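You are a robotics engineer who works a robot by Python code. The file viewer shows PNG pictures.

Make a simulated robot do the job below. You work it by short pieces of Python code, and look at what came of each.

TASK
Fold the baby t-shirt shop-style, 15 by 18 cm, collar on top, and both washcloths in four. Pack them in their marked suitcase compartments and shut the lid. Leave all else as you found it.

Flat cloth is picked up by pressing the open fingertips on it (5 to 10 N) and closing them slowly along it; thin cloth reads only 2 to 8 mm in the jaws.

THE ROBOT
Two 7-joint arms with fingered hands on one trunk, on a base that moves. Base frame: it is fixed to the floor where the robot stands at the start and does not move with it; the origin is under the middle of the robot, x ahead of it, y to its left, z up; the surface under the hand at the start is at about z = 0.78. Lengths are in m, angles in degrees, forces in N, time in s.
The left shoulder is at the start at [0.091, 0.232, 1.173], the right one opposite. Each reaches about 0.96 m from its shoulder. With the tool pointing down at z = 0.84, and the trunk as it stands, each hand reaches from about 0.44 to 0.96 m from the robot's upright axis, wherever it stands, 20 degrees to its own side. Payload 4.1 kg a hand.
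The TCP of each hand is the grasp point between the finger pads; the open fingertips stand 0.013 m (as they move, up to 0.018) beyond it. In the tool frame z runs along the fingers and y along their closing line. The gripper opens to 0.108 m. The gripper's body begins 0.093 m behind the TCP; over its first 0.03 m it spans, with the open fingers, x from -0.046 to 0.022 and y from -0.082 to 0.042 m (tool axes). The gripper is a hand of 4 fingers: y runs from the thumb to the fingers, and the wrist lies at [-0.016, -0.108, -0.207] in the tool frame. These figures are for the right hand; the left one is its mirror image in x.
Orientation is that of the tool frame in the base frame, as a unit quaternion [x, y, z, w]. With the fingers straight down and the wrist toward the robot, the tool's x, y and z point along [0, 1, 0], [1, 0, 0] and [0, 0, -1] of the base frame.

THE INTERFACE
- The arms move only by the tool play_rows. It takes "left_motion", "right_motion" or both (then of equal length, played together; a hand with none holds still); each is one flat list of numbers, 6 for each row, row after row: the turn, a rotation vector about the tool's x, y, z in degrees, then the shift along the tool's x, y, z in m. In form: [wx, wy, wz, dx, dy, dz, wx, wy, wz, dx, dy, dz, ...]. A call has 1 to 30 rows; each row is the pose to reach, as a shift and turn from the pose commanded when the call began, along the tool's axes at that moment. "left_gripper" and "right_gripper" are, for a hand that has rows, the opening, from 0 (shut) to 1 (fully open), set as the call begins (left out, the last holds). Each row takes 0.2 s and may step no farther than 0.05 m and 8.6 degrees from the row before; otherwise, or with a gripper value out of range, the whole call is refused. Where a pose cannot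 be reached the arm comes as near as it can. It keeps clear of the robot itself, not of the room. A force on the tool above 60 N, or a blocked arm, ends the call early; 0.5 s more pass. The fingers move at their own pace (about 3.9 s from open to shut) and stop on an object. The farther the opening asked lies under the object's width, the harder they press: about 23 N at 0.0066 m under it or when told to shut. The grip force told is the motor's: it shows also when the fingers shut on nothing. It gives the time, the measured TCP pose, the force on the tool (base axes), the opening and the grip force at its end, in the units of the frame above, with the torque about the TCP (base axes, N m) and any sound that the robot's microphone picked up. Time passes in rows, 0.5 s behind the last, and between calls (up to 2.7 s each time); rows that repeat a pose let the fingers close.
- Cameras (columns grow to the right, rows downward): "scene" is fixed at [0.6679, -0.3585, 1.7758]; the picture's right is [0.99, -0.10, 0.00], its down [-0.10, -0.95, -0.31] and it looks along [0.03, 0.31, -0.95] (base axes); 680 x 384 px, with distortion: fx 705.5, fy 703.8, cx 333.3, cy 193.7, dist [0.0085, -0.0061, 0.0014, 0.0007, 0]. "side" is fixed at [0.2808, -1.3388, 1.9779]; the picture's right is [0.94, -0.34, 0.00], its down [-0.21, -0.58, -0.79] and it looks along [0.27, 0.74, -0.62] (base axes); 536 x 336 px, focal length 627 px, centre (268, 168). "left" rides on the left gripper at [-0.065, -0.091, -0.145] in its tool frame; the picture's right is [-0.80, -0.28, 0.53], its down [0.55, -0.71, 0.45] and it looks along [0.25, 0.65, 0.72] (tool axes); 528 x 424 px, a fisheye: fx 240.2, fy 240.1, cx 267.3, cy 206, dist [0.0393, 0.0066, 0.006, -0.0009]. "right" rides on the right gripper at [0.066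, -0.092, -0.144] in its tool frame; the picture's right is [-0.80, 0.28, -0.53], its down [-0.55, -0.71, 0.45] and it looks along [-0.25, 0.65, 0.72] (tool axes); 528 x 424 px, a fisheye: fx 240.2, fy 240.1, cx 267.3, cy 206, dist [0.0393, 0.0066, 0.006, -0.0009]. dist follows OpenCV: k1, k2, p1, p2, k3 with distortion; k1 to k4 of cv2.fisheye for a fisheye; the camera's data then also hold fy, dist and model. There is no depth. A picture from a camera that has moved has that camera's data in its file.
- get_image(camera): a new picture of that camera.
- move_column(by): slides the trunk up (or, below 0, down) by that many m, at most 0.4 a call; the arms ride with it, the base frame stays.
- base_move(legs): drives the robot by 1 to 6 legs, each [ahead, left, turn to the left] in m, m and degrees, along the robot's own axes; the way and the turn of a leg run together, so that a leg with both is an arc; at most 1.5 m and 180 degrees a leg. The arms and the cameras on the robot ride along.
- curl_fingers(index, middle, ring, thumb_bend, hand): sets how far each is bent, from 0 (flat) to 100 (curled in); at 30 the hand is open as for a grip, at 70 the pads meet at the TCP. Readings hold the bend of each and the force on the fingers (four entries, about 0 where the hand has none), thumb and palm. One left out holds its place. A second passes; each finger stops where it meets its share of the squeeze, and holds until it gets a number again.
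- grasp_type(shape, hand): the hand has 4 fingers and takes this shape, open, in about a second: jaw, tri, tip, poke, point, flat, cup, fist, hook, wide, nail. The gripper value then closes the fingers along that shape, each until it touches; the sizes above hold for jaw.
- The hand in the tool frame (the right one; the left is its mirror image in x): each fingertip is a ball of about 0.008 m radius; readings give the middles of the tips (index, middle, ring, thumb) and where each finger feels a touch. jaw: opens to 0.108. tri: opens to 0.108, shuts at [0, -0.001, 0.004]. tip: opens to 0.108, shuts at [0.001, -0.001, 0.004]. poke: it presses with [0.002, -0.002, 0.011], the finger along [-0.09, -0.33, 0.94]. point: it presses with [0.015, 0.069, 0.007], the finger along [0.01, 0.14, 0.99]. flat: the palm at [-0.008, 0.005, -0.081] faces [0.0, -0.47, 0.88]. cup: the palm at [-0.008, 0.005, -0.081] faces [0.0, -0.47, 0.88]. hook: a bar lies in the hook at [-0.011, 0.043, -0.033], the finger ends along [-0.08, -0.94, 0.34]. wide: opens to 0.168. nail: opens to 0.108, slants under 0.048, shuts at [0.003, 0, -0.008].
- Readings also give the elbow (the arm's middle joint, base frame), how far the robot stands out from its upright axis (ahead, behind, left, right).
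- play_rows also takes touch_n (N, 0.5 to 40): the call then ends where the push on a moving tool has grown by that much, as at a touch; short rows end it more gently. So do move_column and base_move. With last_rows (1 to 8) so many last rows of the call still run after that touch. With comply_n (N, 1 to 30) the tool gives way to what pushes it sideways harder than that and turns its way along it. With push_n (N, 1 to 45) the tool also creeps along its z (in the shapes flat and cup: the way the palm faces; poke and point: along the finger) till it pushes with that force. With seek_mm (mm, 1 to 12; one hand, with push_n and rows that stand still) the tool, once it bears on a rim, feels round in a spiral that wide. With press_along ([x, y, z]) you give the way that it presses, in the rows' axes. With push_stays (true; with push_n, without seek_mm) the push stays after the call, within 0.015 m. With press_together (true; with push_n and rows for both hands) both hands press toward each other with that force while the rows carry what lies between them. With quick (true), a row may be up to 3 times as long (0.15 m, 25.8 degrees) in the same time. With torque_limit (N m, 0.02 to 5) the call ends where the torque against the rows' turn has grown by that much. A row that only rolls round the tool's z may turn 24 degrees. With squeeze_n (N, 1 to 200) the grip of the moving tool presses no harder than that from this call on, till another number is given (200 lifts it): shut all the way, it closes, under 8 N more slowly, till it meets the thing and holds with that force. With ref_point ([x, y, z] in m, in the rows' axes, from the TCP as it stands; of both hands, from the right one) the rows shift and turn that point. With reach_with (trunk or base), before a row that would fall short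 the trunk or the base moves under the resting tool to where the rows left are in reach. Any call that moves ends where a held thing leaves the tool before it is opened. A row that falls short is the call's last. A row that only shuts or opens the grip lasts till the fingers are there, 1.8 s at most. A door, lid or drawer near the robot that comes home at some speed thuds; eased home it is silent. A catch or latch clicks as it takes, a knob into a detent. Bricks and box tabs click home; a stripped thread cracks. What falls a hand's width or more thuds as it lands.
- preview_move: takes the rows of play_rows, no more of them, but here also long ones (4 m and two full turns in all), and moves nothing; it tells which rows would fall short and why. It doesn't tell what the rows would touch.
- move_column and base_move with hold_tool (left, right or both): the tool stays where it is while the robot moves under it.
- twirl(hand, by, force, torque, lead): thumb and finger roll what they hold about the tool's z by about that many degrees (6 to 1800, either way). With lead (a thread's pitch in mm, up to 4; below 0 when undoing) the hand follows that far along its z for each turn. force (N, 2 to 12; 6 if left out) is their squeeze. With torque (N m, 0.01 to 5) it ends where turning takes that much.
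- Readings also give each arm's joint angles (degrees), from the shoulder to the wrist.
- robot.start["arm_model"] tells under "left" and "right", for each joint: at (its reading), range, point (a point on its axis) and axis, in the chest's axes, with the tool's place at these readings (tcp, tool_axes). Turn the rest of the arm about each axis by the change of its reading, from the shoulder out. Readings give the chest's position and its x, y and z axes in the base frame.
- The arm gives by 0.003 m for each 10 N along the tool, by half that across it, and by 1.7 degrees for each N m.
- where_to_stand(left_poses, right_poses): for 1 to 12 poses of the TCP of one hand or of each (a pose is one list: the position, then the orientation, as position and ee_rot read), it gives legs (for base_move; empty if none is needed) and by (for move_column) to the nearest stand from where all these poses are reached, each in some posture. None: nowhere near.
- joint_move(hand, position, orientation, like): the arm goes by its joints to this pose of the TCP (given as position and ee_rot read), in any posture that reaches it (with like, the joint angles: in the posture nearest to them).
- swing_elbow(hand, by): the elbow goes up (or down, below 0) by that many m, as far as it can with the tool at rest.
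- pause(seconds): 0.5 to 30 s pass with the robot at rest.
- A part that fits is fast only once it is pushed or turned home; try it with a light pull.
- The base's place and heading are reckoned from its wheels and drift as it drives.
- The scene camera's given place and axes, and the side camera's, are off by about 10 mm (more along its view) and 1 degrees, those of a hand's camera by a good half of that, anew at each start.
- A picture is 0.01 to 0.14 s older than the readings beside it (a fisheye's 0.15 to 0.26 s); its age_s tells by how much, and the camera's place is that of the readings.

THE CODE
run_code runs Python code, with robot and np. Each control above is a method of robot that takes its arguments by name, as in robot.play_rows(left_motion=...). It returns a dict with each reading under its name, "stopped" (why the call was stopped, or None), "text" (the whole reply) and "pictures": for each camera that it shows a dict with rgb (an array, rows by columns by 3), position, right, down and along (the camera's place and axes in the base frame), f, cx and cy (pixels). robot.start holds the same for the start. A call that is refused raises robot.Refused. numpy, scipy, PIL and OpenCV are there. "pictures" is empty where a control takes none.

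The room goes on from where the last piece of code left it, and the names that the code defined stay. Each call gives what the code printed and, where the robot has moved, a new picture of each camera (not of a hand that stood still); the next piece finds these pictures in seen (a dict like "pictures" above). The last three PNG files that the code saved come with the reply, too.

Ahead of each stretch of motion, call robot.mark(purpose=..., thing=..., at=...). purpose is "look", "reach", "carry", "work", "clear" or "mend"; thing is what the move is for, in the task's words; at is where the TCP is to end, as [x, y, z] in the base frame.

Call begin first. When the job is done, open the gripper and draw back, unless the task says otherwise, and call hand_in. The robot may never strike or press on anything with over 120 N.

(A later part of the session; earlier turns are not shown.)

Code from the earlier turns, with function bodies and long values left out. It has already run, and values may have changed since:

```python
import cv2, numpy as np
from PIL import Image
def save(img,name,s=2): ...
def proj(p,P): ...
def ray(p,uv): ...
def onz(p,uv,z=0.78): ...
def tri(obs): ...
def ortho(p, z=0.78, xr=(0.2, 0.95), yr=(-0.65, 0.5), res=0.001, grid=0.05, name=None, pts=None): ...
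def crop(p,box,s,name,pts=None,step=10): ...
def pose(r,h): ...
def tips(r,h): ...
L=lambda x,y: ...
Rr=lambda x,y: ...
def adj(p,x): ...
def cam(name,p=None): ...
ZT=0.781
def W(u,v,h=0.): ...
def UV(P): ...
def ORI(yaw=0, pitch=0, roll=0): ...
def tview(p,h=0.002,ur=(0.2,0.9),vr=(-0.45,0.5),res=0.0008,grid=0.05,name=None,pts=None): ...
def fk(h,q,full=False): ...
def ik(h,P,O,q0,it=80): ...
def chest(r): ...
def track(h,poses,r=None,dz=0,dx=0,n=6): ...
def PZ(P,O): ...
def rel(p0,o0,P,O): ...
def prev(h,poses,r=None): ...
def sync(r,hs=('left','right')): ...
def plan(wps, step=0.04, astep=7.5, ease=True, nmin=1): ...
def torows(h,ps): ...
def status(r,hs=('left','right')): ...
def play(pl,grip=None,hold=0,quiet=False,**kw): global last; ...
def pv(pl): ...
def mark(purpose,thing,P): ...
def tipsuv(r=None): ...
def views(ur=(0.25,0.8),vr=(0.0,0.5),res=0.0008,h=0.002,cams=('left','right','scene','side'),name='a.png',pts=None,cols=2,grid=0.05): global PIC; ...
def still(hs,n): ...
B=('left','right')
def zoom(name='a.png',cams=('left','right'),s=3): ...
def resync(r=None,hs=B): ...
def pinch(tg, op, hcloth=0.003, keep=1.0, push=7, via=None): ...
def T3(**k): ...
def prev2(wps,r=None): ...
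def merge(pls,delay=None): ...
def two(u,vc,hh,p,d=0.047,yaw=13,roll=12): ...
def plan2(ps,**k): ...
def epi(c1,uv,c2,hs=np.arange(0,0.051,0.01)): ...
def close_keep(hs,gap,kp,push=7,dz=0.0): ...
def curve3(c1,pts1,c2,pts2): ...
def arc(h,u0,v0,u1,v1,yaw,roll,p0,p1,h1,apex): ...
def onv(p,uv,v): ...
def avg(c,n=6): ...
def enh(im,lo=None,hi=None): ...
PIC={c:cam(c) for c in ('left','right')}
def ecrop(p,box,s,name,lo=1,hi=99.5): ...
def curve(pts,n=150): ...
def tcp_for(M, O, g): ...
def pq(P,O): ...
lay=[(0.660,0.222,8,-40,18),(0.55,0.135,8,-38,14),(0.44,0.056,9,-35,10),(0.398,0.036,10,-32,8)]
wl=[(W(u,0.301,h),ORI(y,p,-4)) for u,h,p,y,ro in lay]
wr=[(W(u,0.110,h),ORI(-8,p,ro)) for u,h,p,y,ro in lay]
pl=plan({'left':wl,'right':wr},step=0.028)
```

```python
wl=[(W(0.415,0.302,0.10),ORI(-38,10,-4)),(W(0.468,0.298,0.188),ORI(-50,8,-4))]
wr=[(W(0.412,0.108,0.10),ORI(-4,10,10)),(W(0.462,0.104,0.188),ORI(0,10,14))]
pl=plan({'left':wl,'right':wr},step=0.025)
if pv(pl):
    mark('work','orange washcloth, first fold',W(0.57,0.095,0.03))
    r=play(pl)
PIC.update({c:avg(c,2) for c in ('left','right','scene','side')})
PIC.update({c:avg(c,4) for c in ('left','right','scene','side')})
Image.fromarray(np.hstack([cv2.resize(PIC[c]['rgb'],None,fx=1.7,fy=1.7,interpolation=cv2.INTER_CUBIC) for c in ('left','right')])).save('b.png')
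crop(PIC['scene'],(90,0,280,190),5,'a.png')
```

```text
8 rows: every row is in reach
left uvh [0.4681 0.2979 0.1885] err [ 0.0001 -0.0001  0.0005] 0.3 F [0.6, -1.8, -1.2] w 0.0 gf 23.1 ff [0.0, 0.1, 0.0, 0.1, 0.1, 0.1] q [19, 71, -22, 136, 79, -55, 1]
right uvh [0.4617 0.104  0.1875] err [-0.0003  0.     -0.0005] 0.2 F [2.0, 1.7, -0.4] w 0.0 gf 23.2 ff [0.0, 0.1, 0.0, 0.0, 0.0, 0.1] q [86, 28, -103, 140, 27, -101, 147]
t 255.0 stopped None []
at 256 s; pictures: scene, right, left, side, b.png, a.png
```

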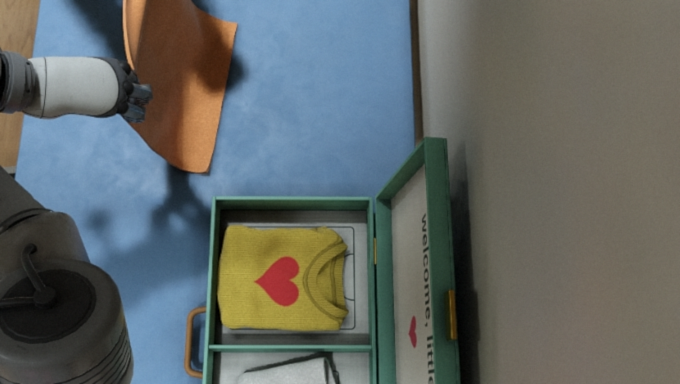

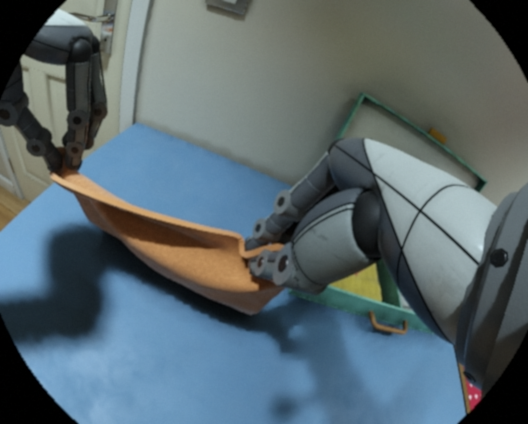

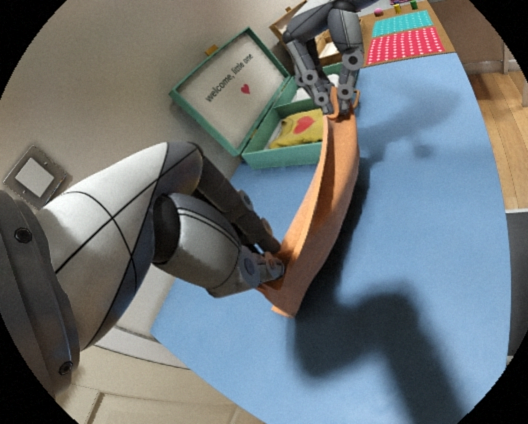

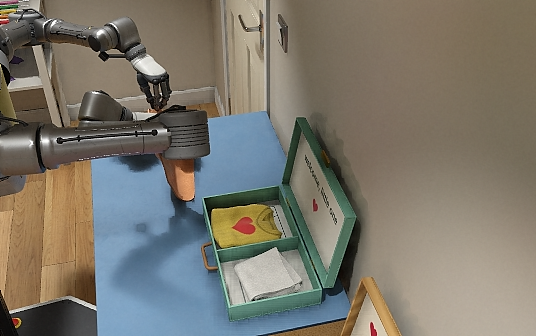

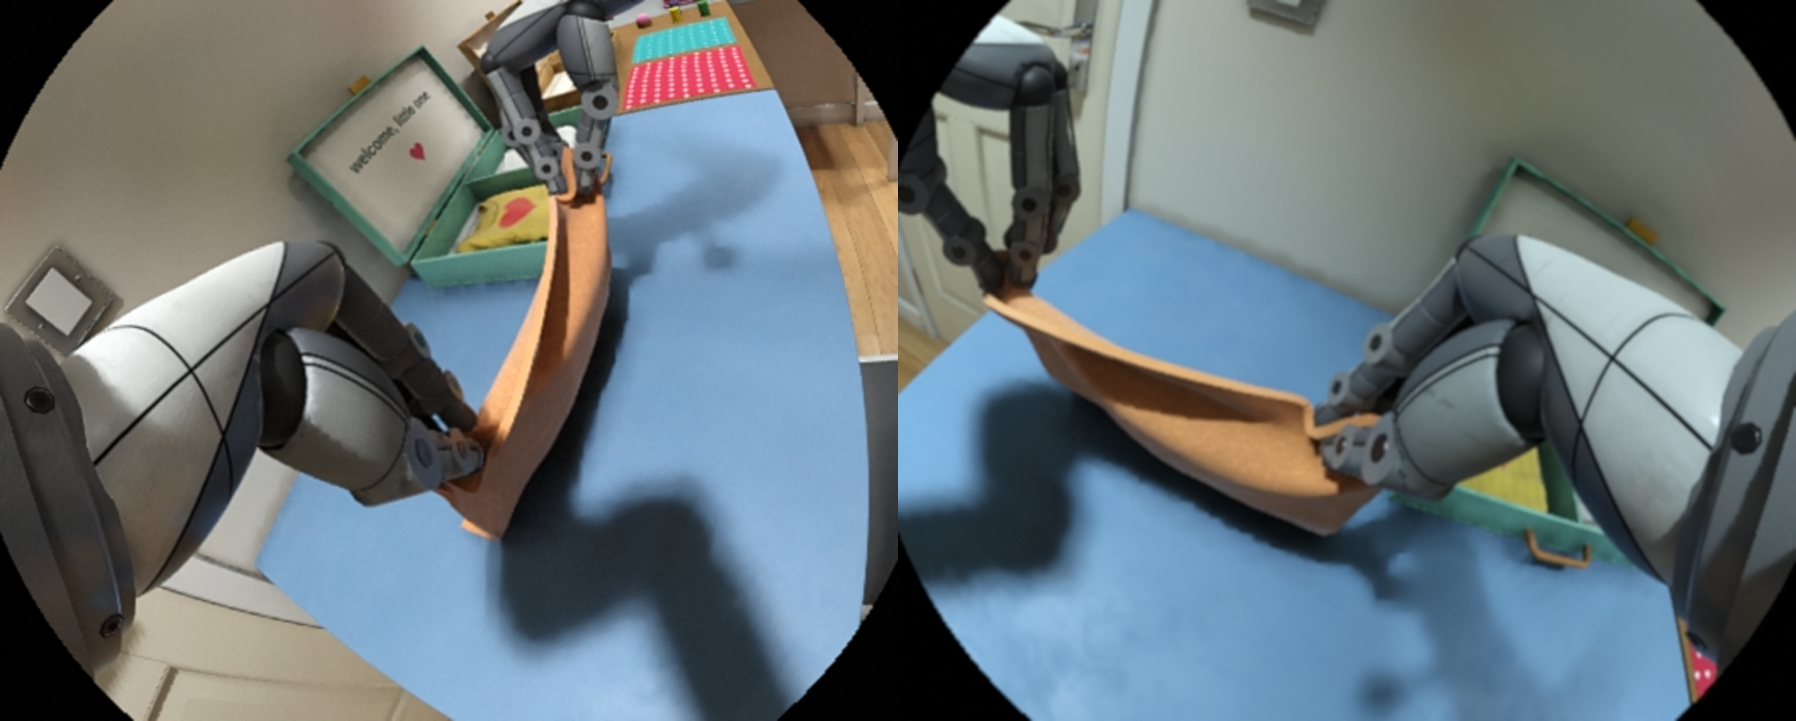

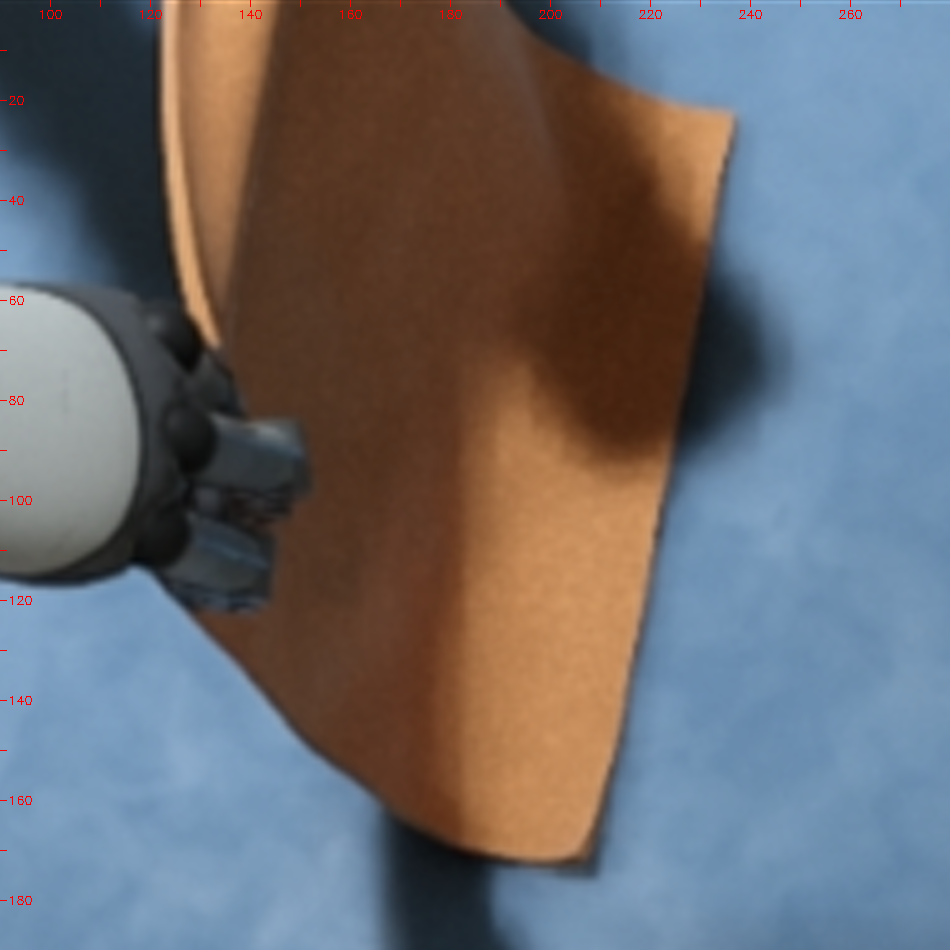

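```python
D=UV(onz(PIC['scene'],(237.3,22.5),ZT+0.004)); G=UV(onz(PIC['scene'],(207.5,172),ZT+0.008)); G2=UV(onz(PIC['scene'],(210,148),ZT+0.004))
print(D,G,np.linalg.norm(D-G),np.degrees(np.arctan2(*(D-G)[:2])), UV(onz(PIC['scene'],(214.5,147),ZT+0.004)))
Image.fromarray(tview(PIC['scene'],0.004,(0.36,0.66),(0.02,0.37),0.0005,grid=0.05)).save('a.png')
crop(PIC['left'],(240,80,380,330),4,'b.png'); crop(PIC['right'],(30,150,310,330),4,'c.png')
```

```text
[0.5685774  0.32141413 0.004     ] [0.53575706 0.06524112 0.008     ] 0.25829786186322357 7.3008421625779265 [0.54336893 0.10676635 0.004     ]
at 256 s; pictures: a.png, b.png, c.png
```

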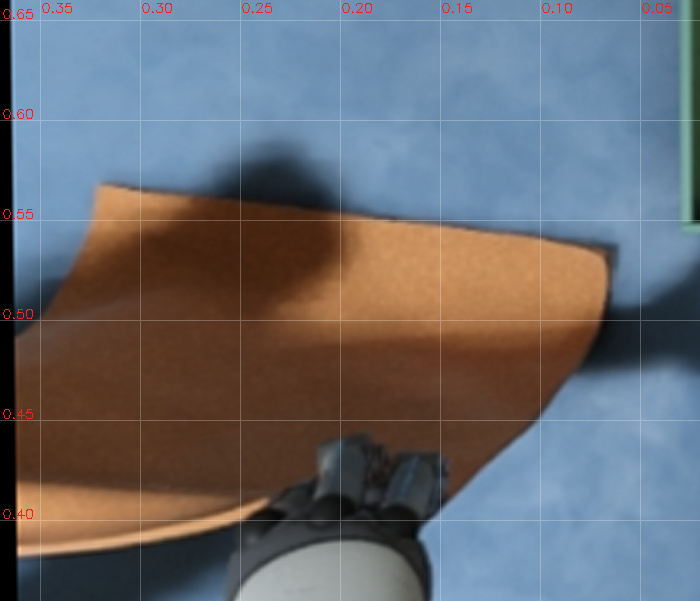

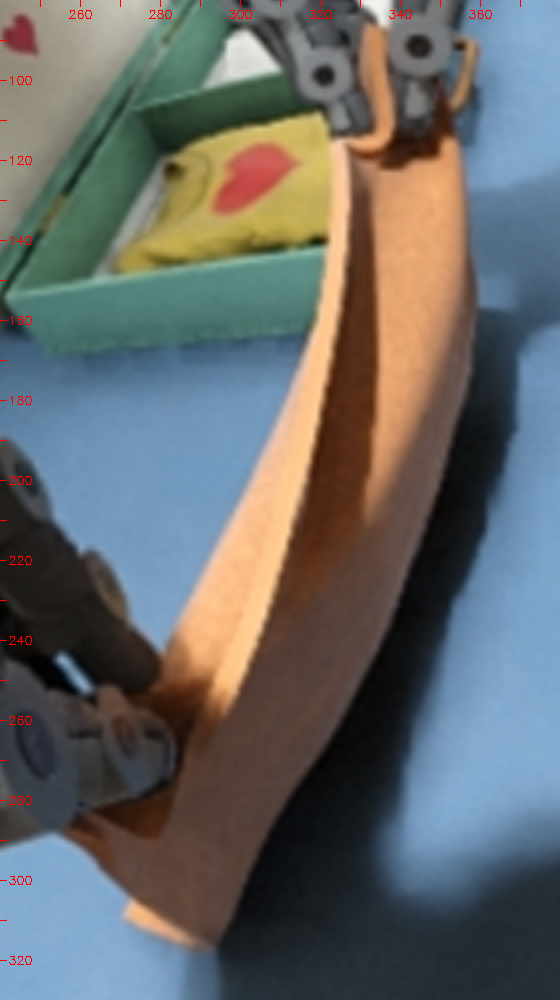

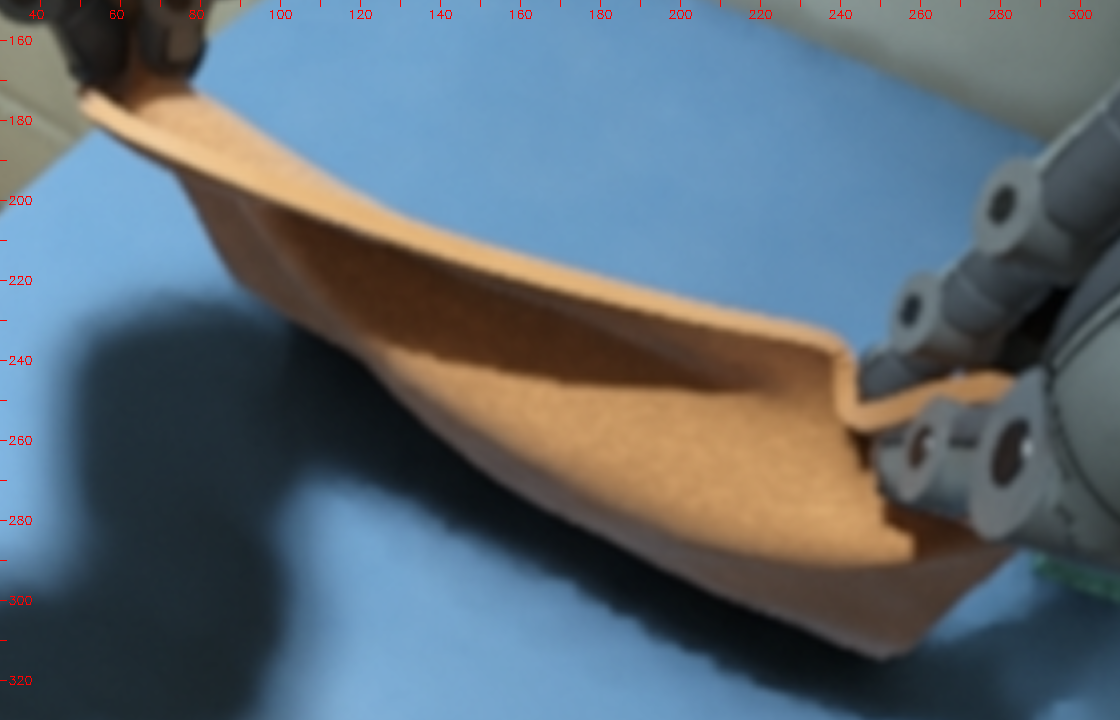

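```python
Mc=np.array([0.553,0.1925]); ca=np.array([0.9925,-0.122]); cb=np.array([0.122,0.9925])
def CF(a,b,h): q=Mc+a*ca+b*cb; return W(q[0],q[1],h)
wl=[(CF(-0.106,0.101,0.150),ORI(-38,5,-5)),(CF(-0.104,0.101,0.113),ORI(-24,-2,-6)),(CF(-0.068,0.101,0.075),ORI(-10,-10,-7)),(CF(-0.041,0.101,0.042),ORI(-2,-17,-8)),(CF(-0.033,0.101,0.029),ORI(0,-20,-8))]
wr=[(CF(-0.098,-0.092,0.150),ORI(-3,6,13)),(CF(-0.098,-0.092,0.115),ORI(-7,0,12)),(CF(-0.060,-0.092,0.078),ORI(-14,-9,11)),(CF(-0.031,-0.092,0.044),ORI(-20,-17,10)),(CF(-0.023,-0.092,0.030),ORI(-22,-20,10))]
pl=plan({'left':wl,'right':wr},step=0.02)
if pv(pl):
    r=play(pl)
    PIC.update({c:avg(c,2) for c in ('left','right','scene','side')})
    views((0.36,0.66),(0.02,0.37),res=0.0006,h=0.006,name='a.png')
    Image.fromarray(np.hstack([cv2.resize(PIC[c]['rgb'],None,fx=1.7,fy=1.7,interpolation=cv2.INTER_CUBIC) for c in ('left','right')])).save('b.png')
```

```text
12 rows: every row is in reach
left uvh [0.5327 0.2963 0.0289] err [ 0.0001 -0.0004 -0.0001] 0.3 F [-2.0, -1.3, 0.3] w 0.0 gf 23.3 ff [0.0, 0.1, 0.0, 0.0, 0.1, 0.1] q [27, 47, -39, 113, 47, -81, 47]
right uvh [0.5188 0.104  0.0291] err [-0.0001 -0.     -0.0009] 0.3 F [0.3, -1.0, -0.9] w 0.0 gf 23.5 ff [0.0, 0.1, 0.0, 0.0, 0.0, 0.0] q [73, 29, -98, 113, 46, -75, 139]
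t 258.6 stopped None []
at 259 s; pictures: scene, right, left, side, a.png, b.png
```

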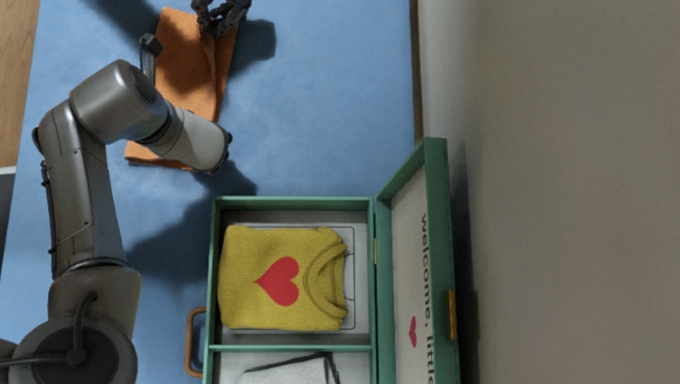

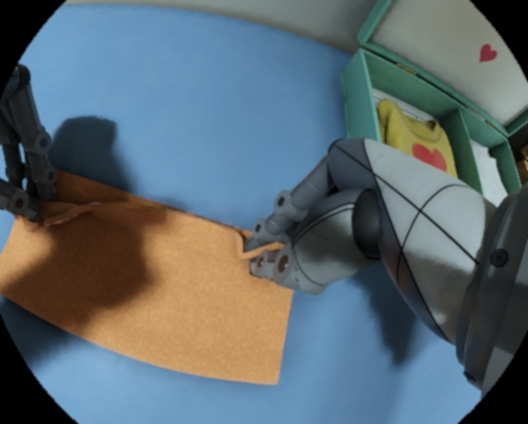

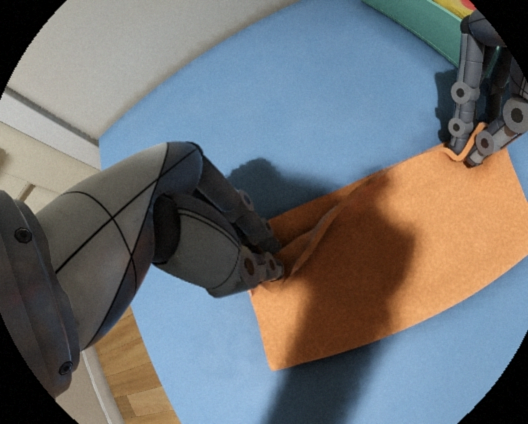

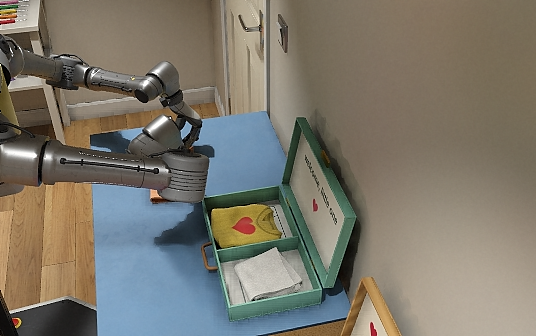

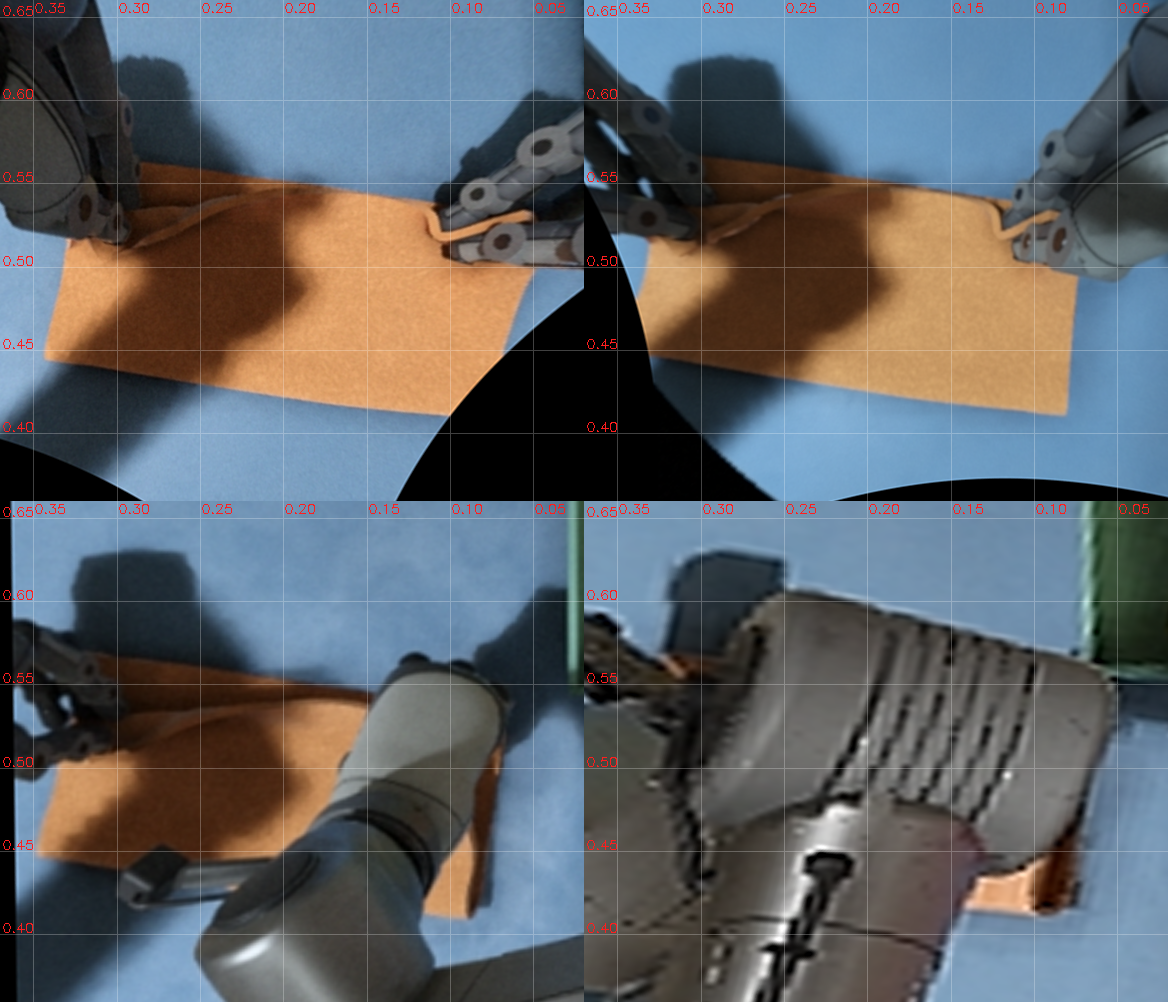

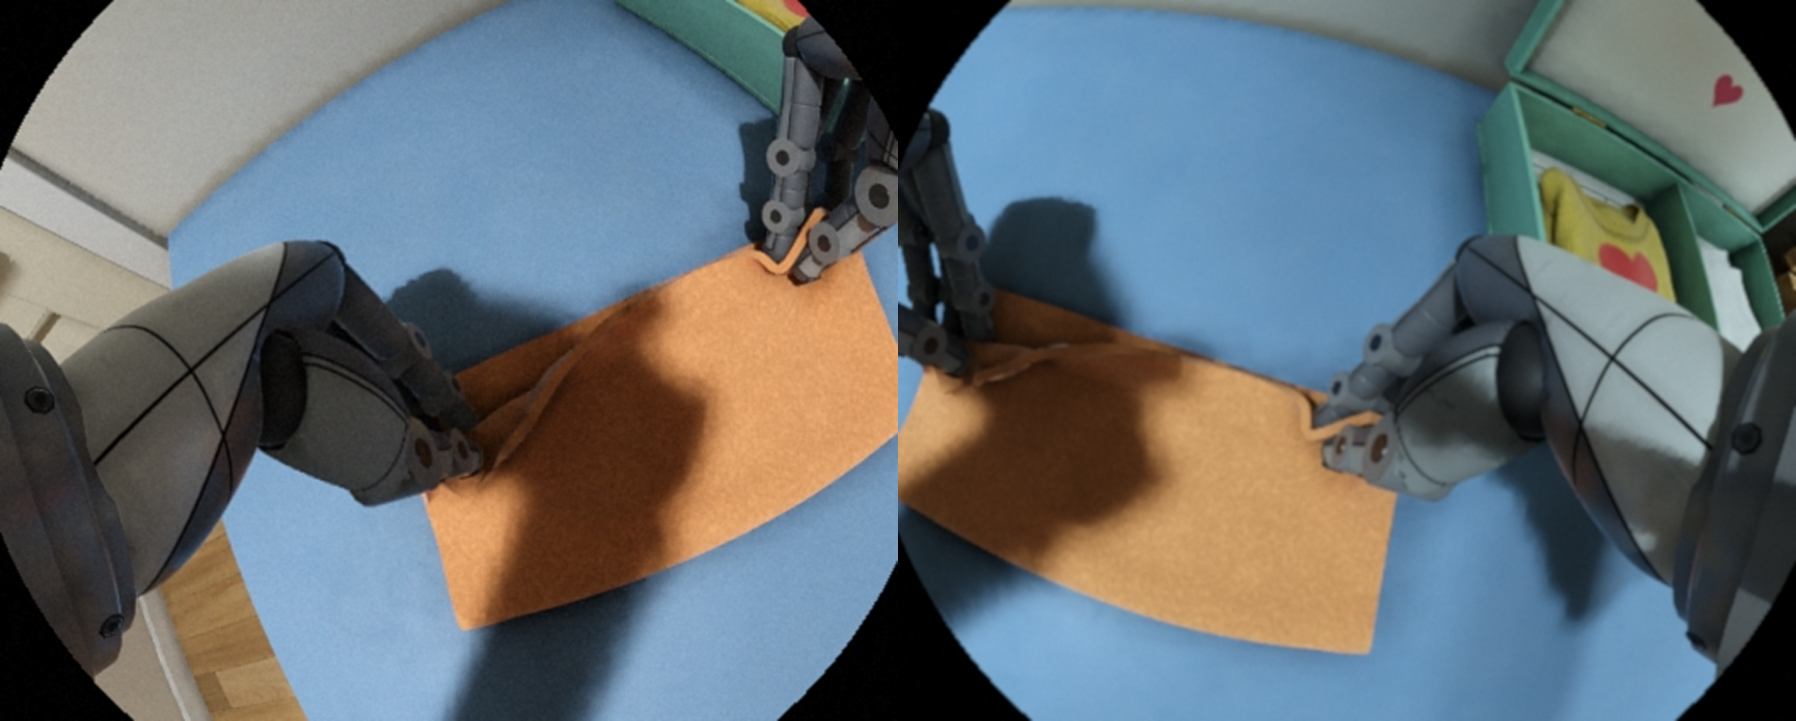

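```python
mark('clear','orange washcloth, first fold',CF(0.02,-0.10,0.04))
wl=[(CF(-0.023,0.101,0.026),ORI(0,-14,-7))]; wr=[(CF(-0.010,-0.097,0.031),ORI(-22,-18,9))]
pl=plan({'left':wl,'right':wr},nmin=5)
r=play(pl,grip={'left':0.25,'right':0.28})
PIC.update({c:avg(c,4) for c in ('left','right','scene','side')})
crop(PIC['left'],(210,170,400,340),5,'a.png'); crop(PIC['right'],(170,170,360,340),5,'b.png'); crop(PIC['right'],(0,140,170,260),5,'c.png')
print([t.round(4) for t in tipsuv(r)])
```

```text
left uvh [0.5425 0.2951 0.0269] err [-0.0001 -0.0004  0.0009] 0.2 F [-2.1, 0.5, 0.1] w 0.0279 gf 0.0 ff [0.1, 0.0, 0.0, 0.0, 0.1, 0.1] q [26, 46, -39, 115, 40, -78, 48]
right uvh [0.5315 0.0976 0.0302] err [ 0.0003  0.0001 -0.0008] 0.2 F [0.8, -1.3, -0.9] w 0.0301 gf 0.0 ff [0.0, 0.0, 0.0, 0.0, 0.0, 0.0] q [74, 29, -98, 112, 46, -76, 138]
t 260.0 stopped None []
[array([0.563 , 0.2847, 0.0174]), array([0.5618, 0.3036, 0.0159]), array([0.5638, 0.321 , 0.0184]), array([0.5204, 0.2966, 0.0292]), array([0.5547, 0.0993, 0.0212]), array([0.5479, 0.0821, 0.0177]), array([0.5416, 0.0648, 0.0181]), array([0.5095, 0.1042, 0.034 ])]
at 260 s; pictures: scene, right, left, side, a.png, b.png, c.png
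```

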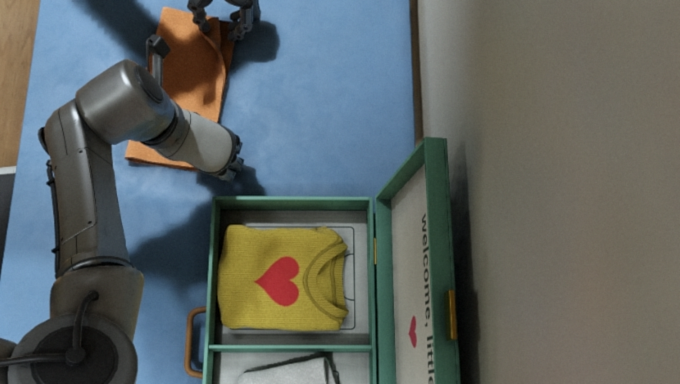

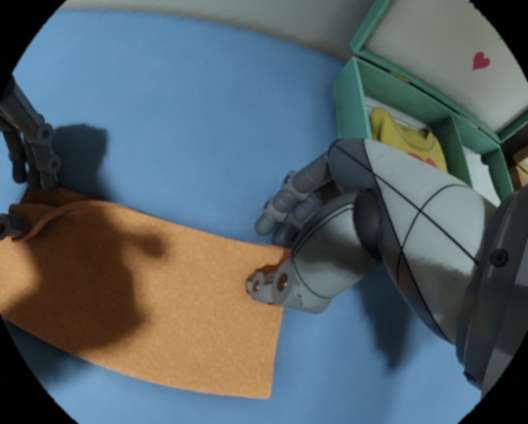

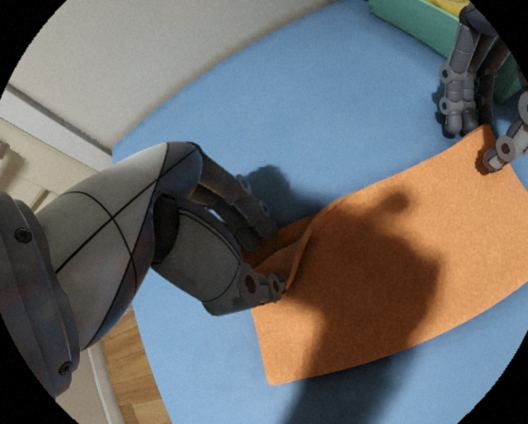

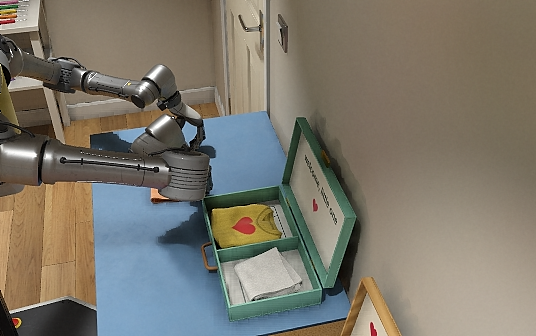

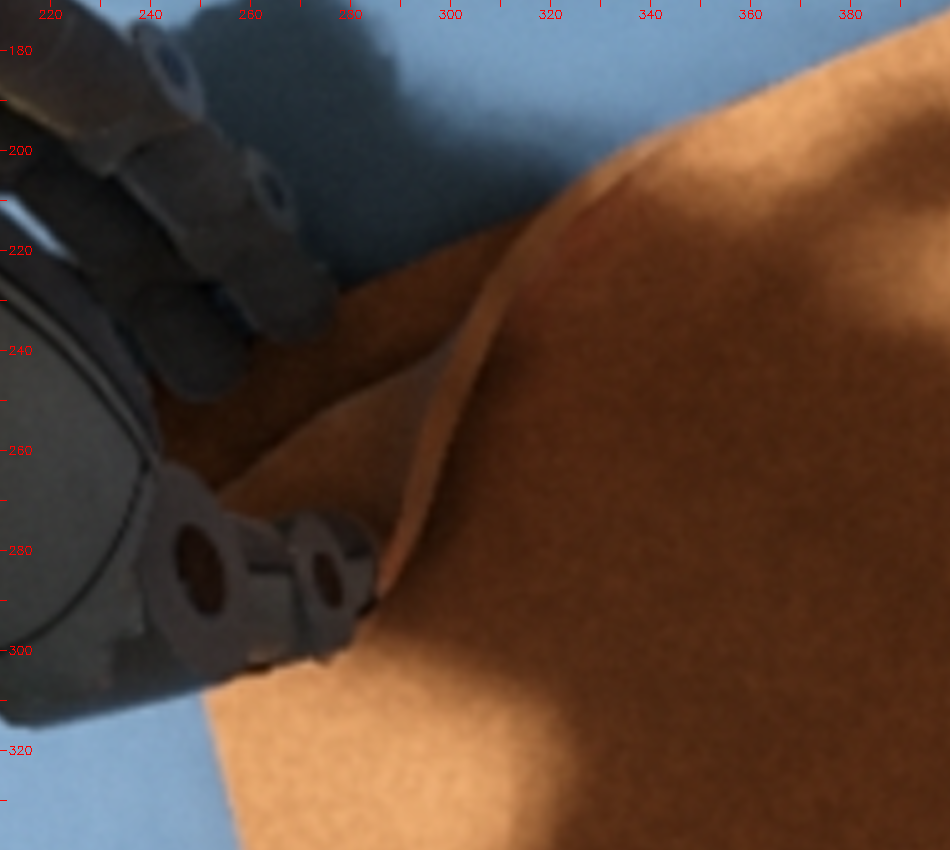

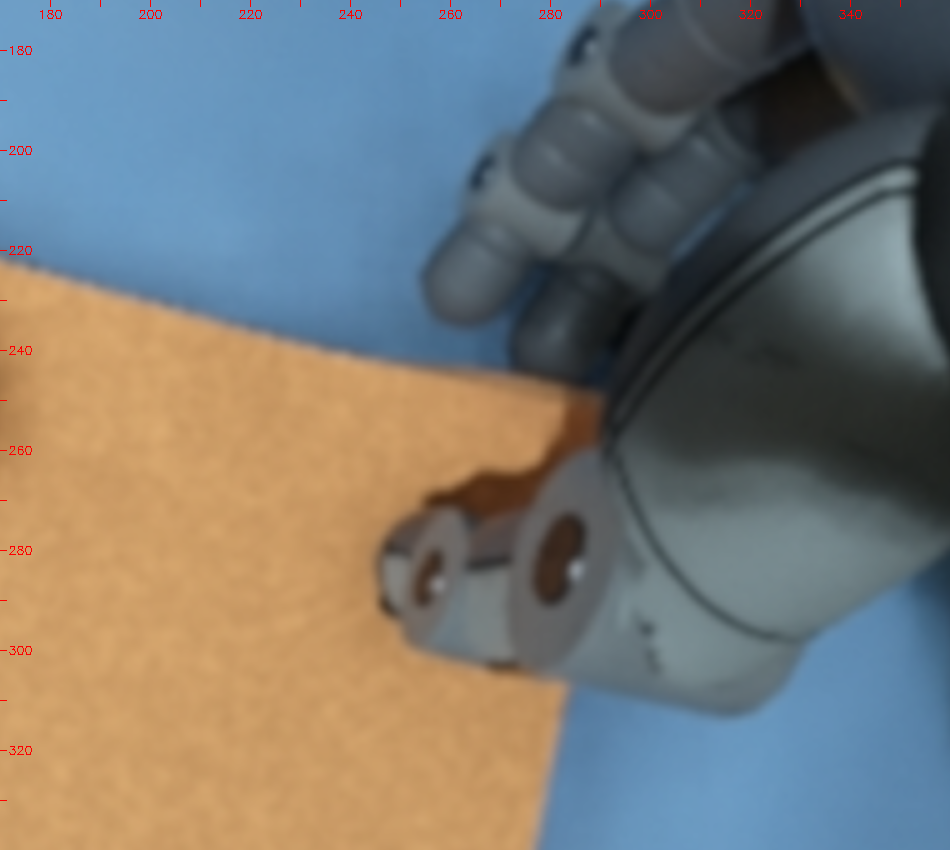

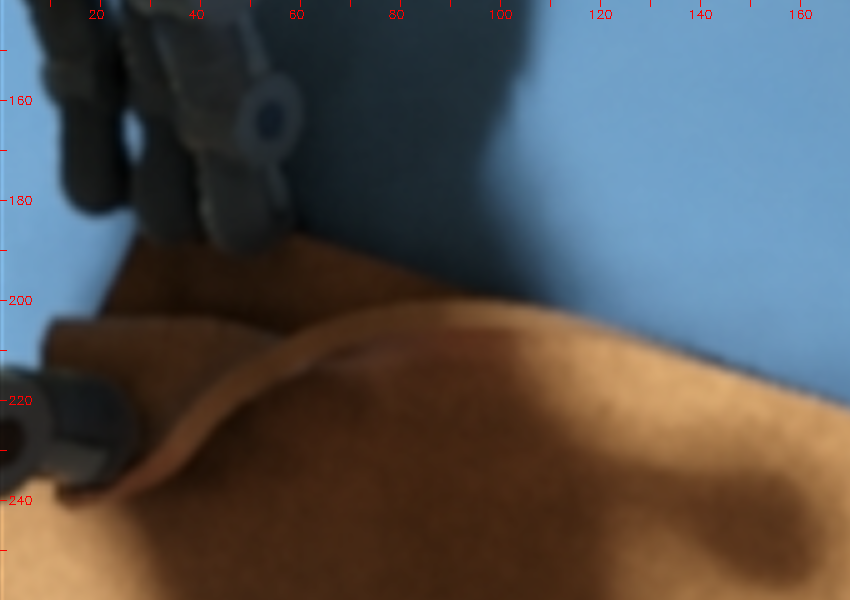

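```python
pL=plan({'left':[(CF(0.0,0.108,0.0235),ORI(0,-11,-6)),(CF(0.040,0.122,0.0225),ORI(-3,-8,-5)),(CF(0.05,0.11,0.06),ORI(-15,-4,-5))]},step=0.016)
pR=plan({'right':[(CF(-0.012,-0.098,0.055),ORI(-14,-14,8)),(CF(-0.06,-0.115,0.085),ORI(35,-5,0))]},step=0.025)
pl=merge([pL,pR])
if pv(pl):
    mark('work','orange washcloth, smooth the corner',CF(0.04,0.122,0.0225))
    r=play(pl)
    PIC.update({c:avg(c,2) for c in ('left','right','scene','side')})
    views((0.36,0.66),(0.02,0.37),res=0.0006,h=0.008,name='a.png')
    Image.fromarray(np.hstack([cv2.resize(PIC[c]['rgb'],None,fx=1.7,fy=1.7,interpolation=cv2.INTER_CUBIC) for c in ('left','right')])).save('b.png')
```

```text
9 rows: every row is in reach
left uvh [0.6164 0.2955 0.0604] err [ 0.0003 -0.0001  0.0004] 0.3 F [0.4, 0.8, 1.5] w 0.0279 gf 0.1 ff [0.1, 0.0, 0.0, 0.0, 0.0, 0.0] q [32, 46, -40, 107, 44, -66, 31]
right uvh [0.4795 0.0854 0.0839] err [ 0.0001 -0.0003 -0.0011] 0.2 F [0.7, 0.6, -1.1] w 0.0301 gf 0.1 ff [0.0, 0.0, 0.0, 0.1, 0.0, 0.0] q [84, 35, -110, 126, 28, -64, 104]
t 262.4 stopped None []
at 262 s; pictures: scene, right, left, side, a.png, b.png
```

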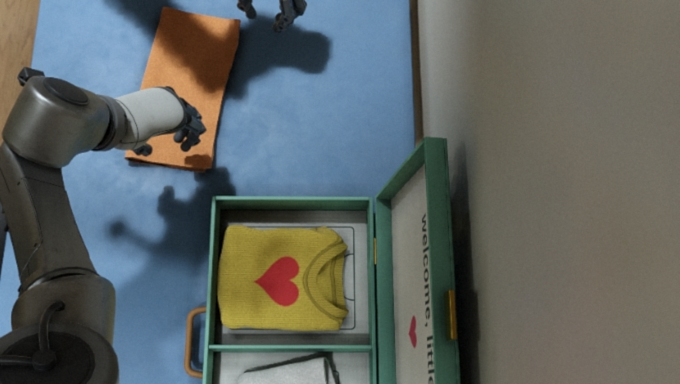

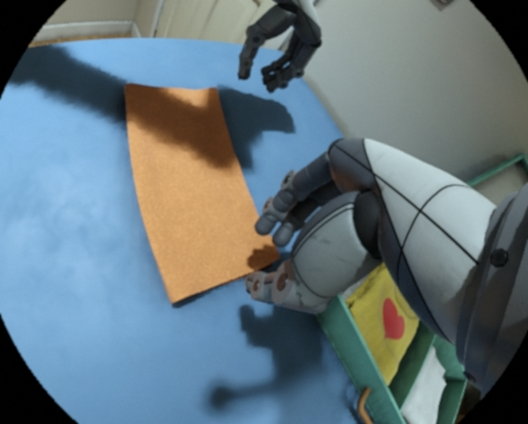

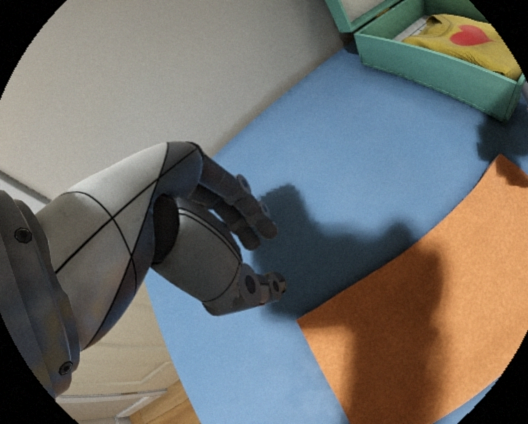

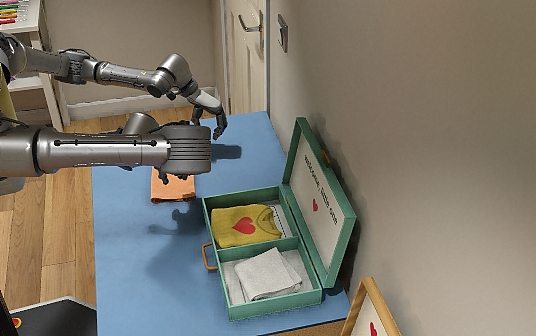

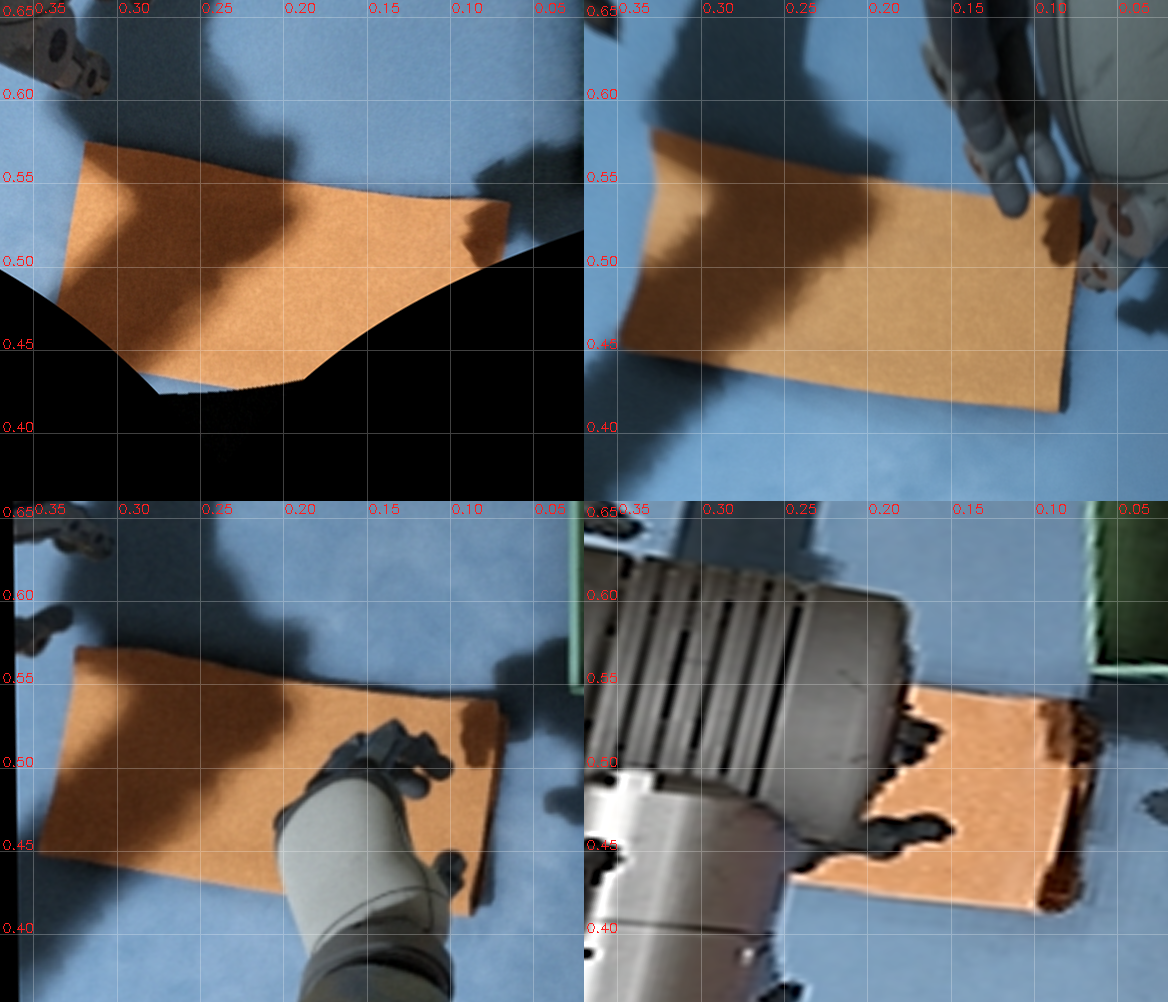

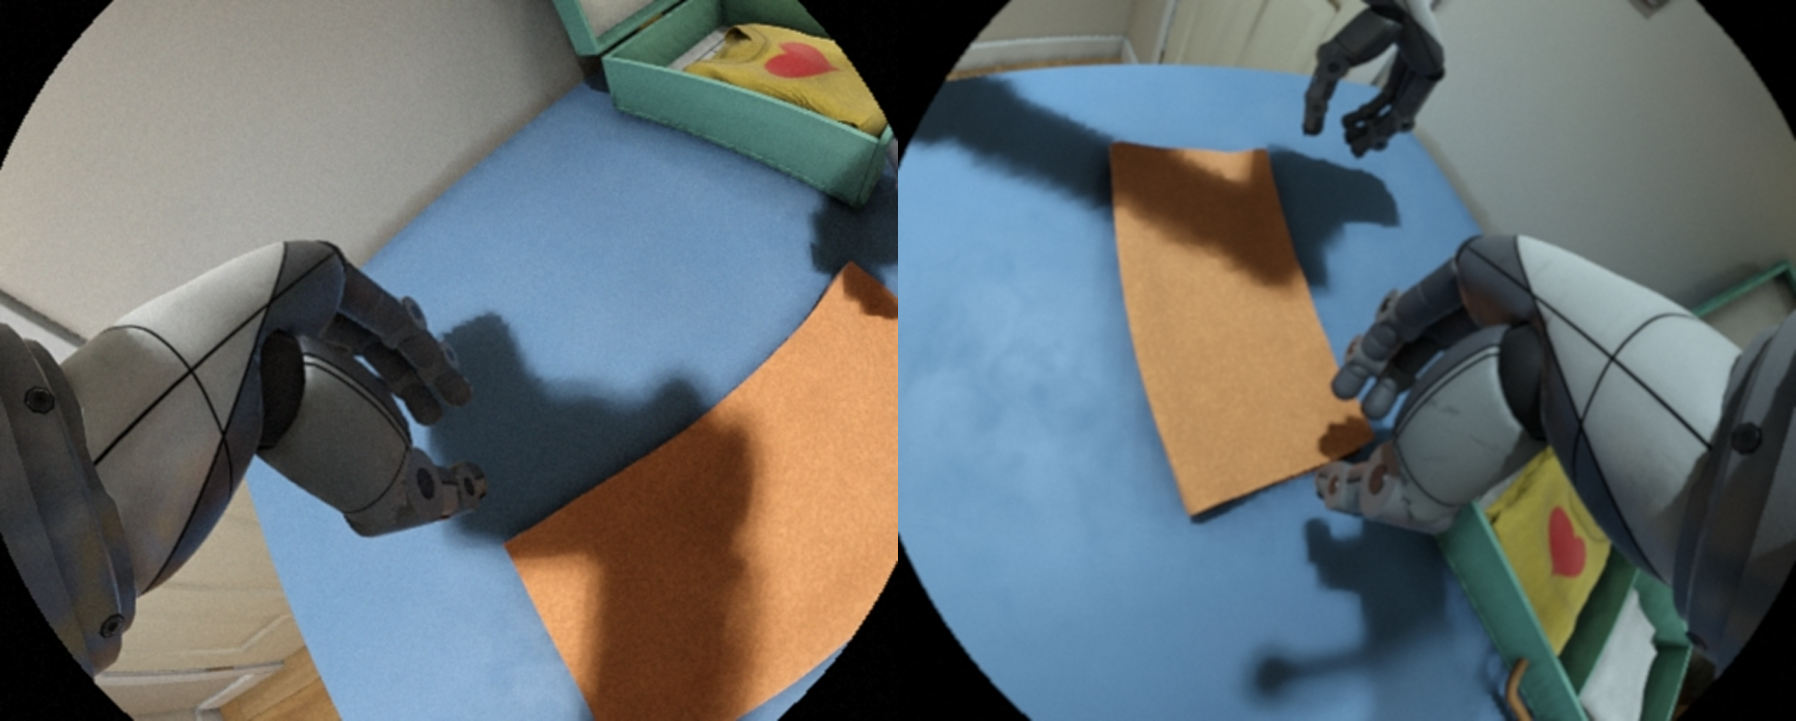

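```python
OL=ORI(-97,0,-6); OR_=ORI(83,0,-6)
al,ar,bp=-0.022,-0.103,-0.113
wl=[(CF(0.02,-0.02,0.085),ORI(-65,0,-6)),(CF(al,bp+0.004,0.055),OL),(CF(al,bp,0.0185),OL)]
wr=[(CF(-0.095,-0.118,0.08),ORI(68,0,-4)),(CF(ar,bp,0.055),OR_),(CF(ar,bp,0.0185),OR_)]
plA=plan({'left':wl,'right':wr},step=0.03); pv(plA)
arc2=[(-0.090,0.05),(-0.052,0.088),(0.003,0.10),(0.058,0.078),(0.090,0.045),(0.104,0.031)]
fl=[(CF(al-0.0015*i/5,b,h),ORI(-97,25*i/5,-6)) for i,(b,h) in enumerate(arc2)]
fr=[(CF(ar+0.0015*i/5,b,h),ORI(83,-6*i/5,-6)) for i,(b,h) in enumerate(arc2)]
pv(plan({'left':wl+fl,'right':wr+fr}))
```

```text
14 rows: every row is in reach
22 rows: every row is in reach
at 262 s; pictures: scene, side
```

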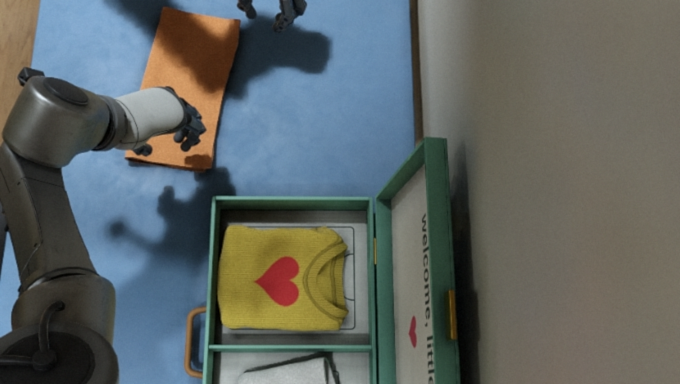

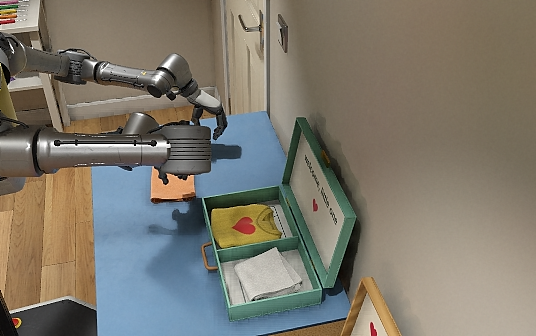

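```python
mark('reach','orange washcloth, right end',CF(ar,bp,0.016))
r=play(plA,grip={'left':0.28,'right':0.28},quiet=True)
if not r['stopped']:
    r=play(still(B,4),push_n=7)
def toCF(q): d=np.array(q[:2])-Mc; return np.array([d@ca,d@cb,q[2]])
print([toCF(t).round(4) for t in tipsuv(r)])
PIC.update({c:avg(c,4) for c in ('left','right')})
Image.fromarray(np.hstack([cv2.resize(PIC[c]['rgb'][130:400,130:400],None,fx=3,fy=3,interpolation=cv2.INTER_CUBIC) for c in ('left','right')])).save('a.png')
```

```text
left uvh [0.518  0.0834 0.0158] err [ 0.0006  0.0003 -0.0027] 0.1 F [-0.5, -0.8, 5.1] w 0.0315 gf 0.1 ff [0.0, 0.0, 0.0, 0.0, 0.0, 0.0] q [46, 34, -56, 101, 84, -70, -40]
right uvh [0.4373 0.0925 0.0172] err [ 0.0003 -0.0004 -0.0013] 0.3 F [1.4, -0.9, 6.8] w 0.0293 gf 0.0 ff [0.0, 0.0, 0.1, 0.0, 0.0, 0.1] q [79, 35, -120, 118, 5, -33, 73]
t 267.5 stopped None []
[array([-0.0308, -0.1356,  0.0131]), array([-0.0116, -0.136 ,  0.011 ]), array([ 0.0051, -0.1353,  0.0128]), array([-0.0211, -0.0901,  0.0126]), array([-0.1117, -0.0915,  0.011 ]), array([-0.0919, -0.0896,  0.0134]), array([-0.0746, -0.0902,  0.0197]), array([-0.1008, -0.1363,  0.0141])]
at 268 s; pictures: scene, right, left, side, a.png
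```

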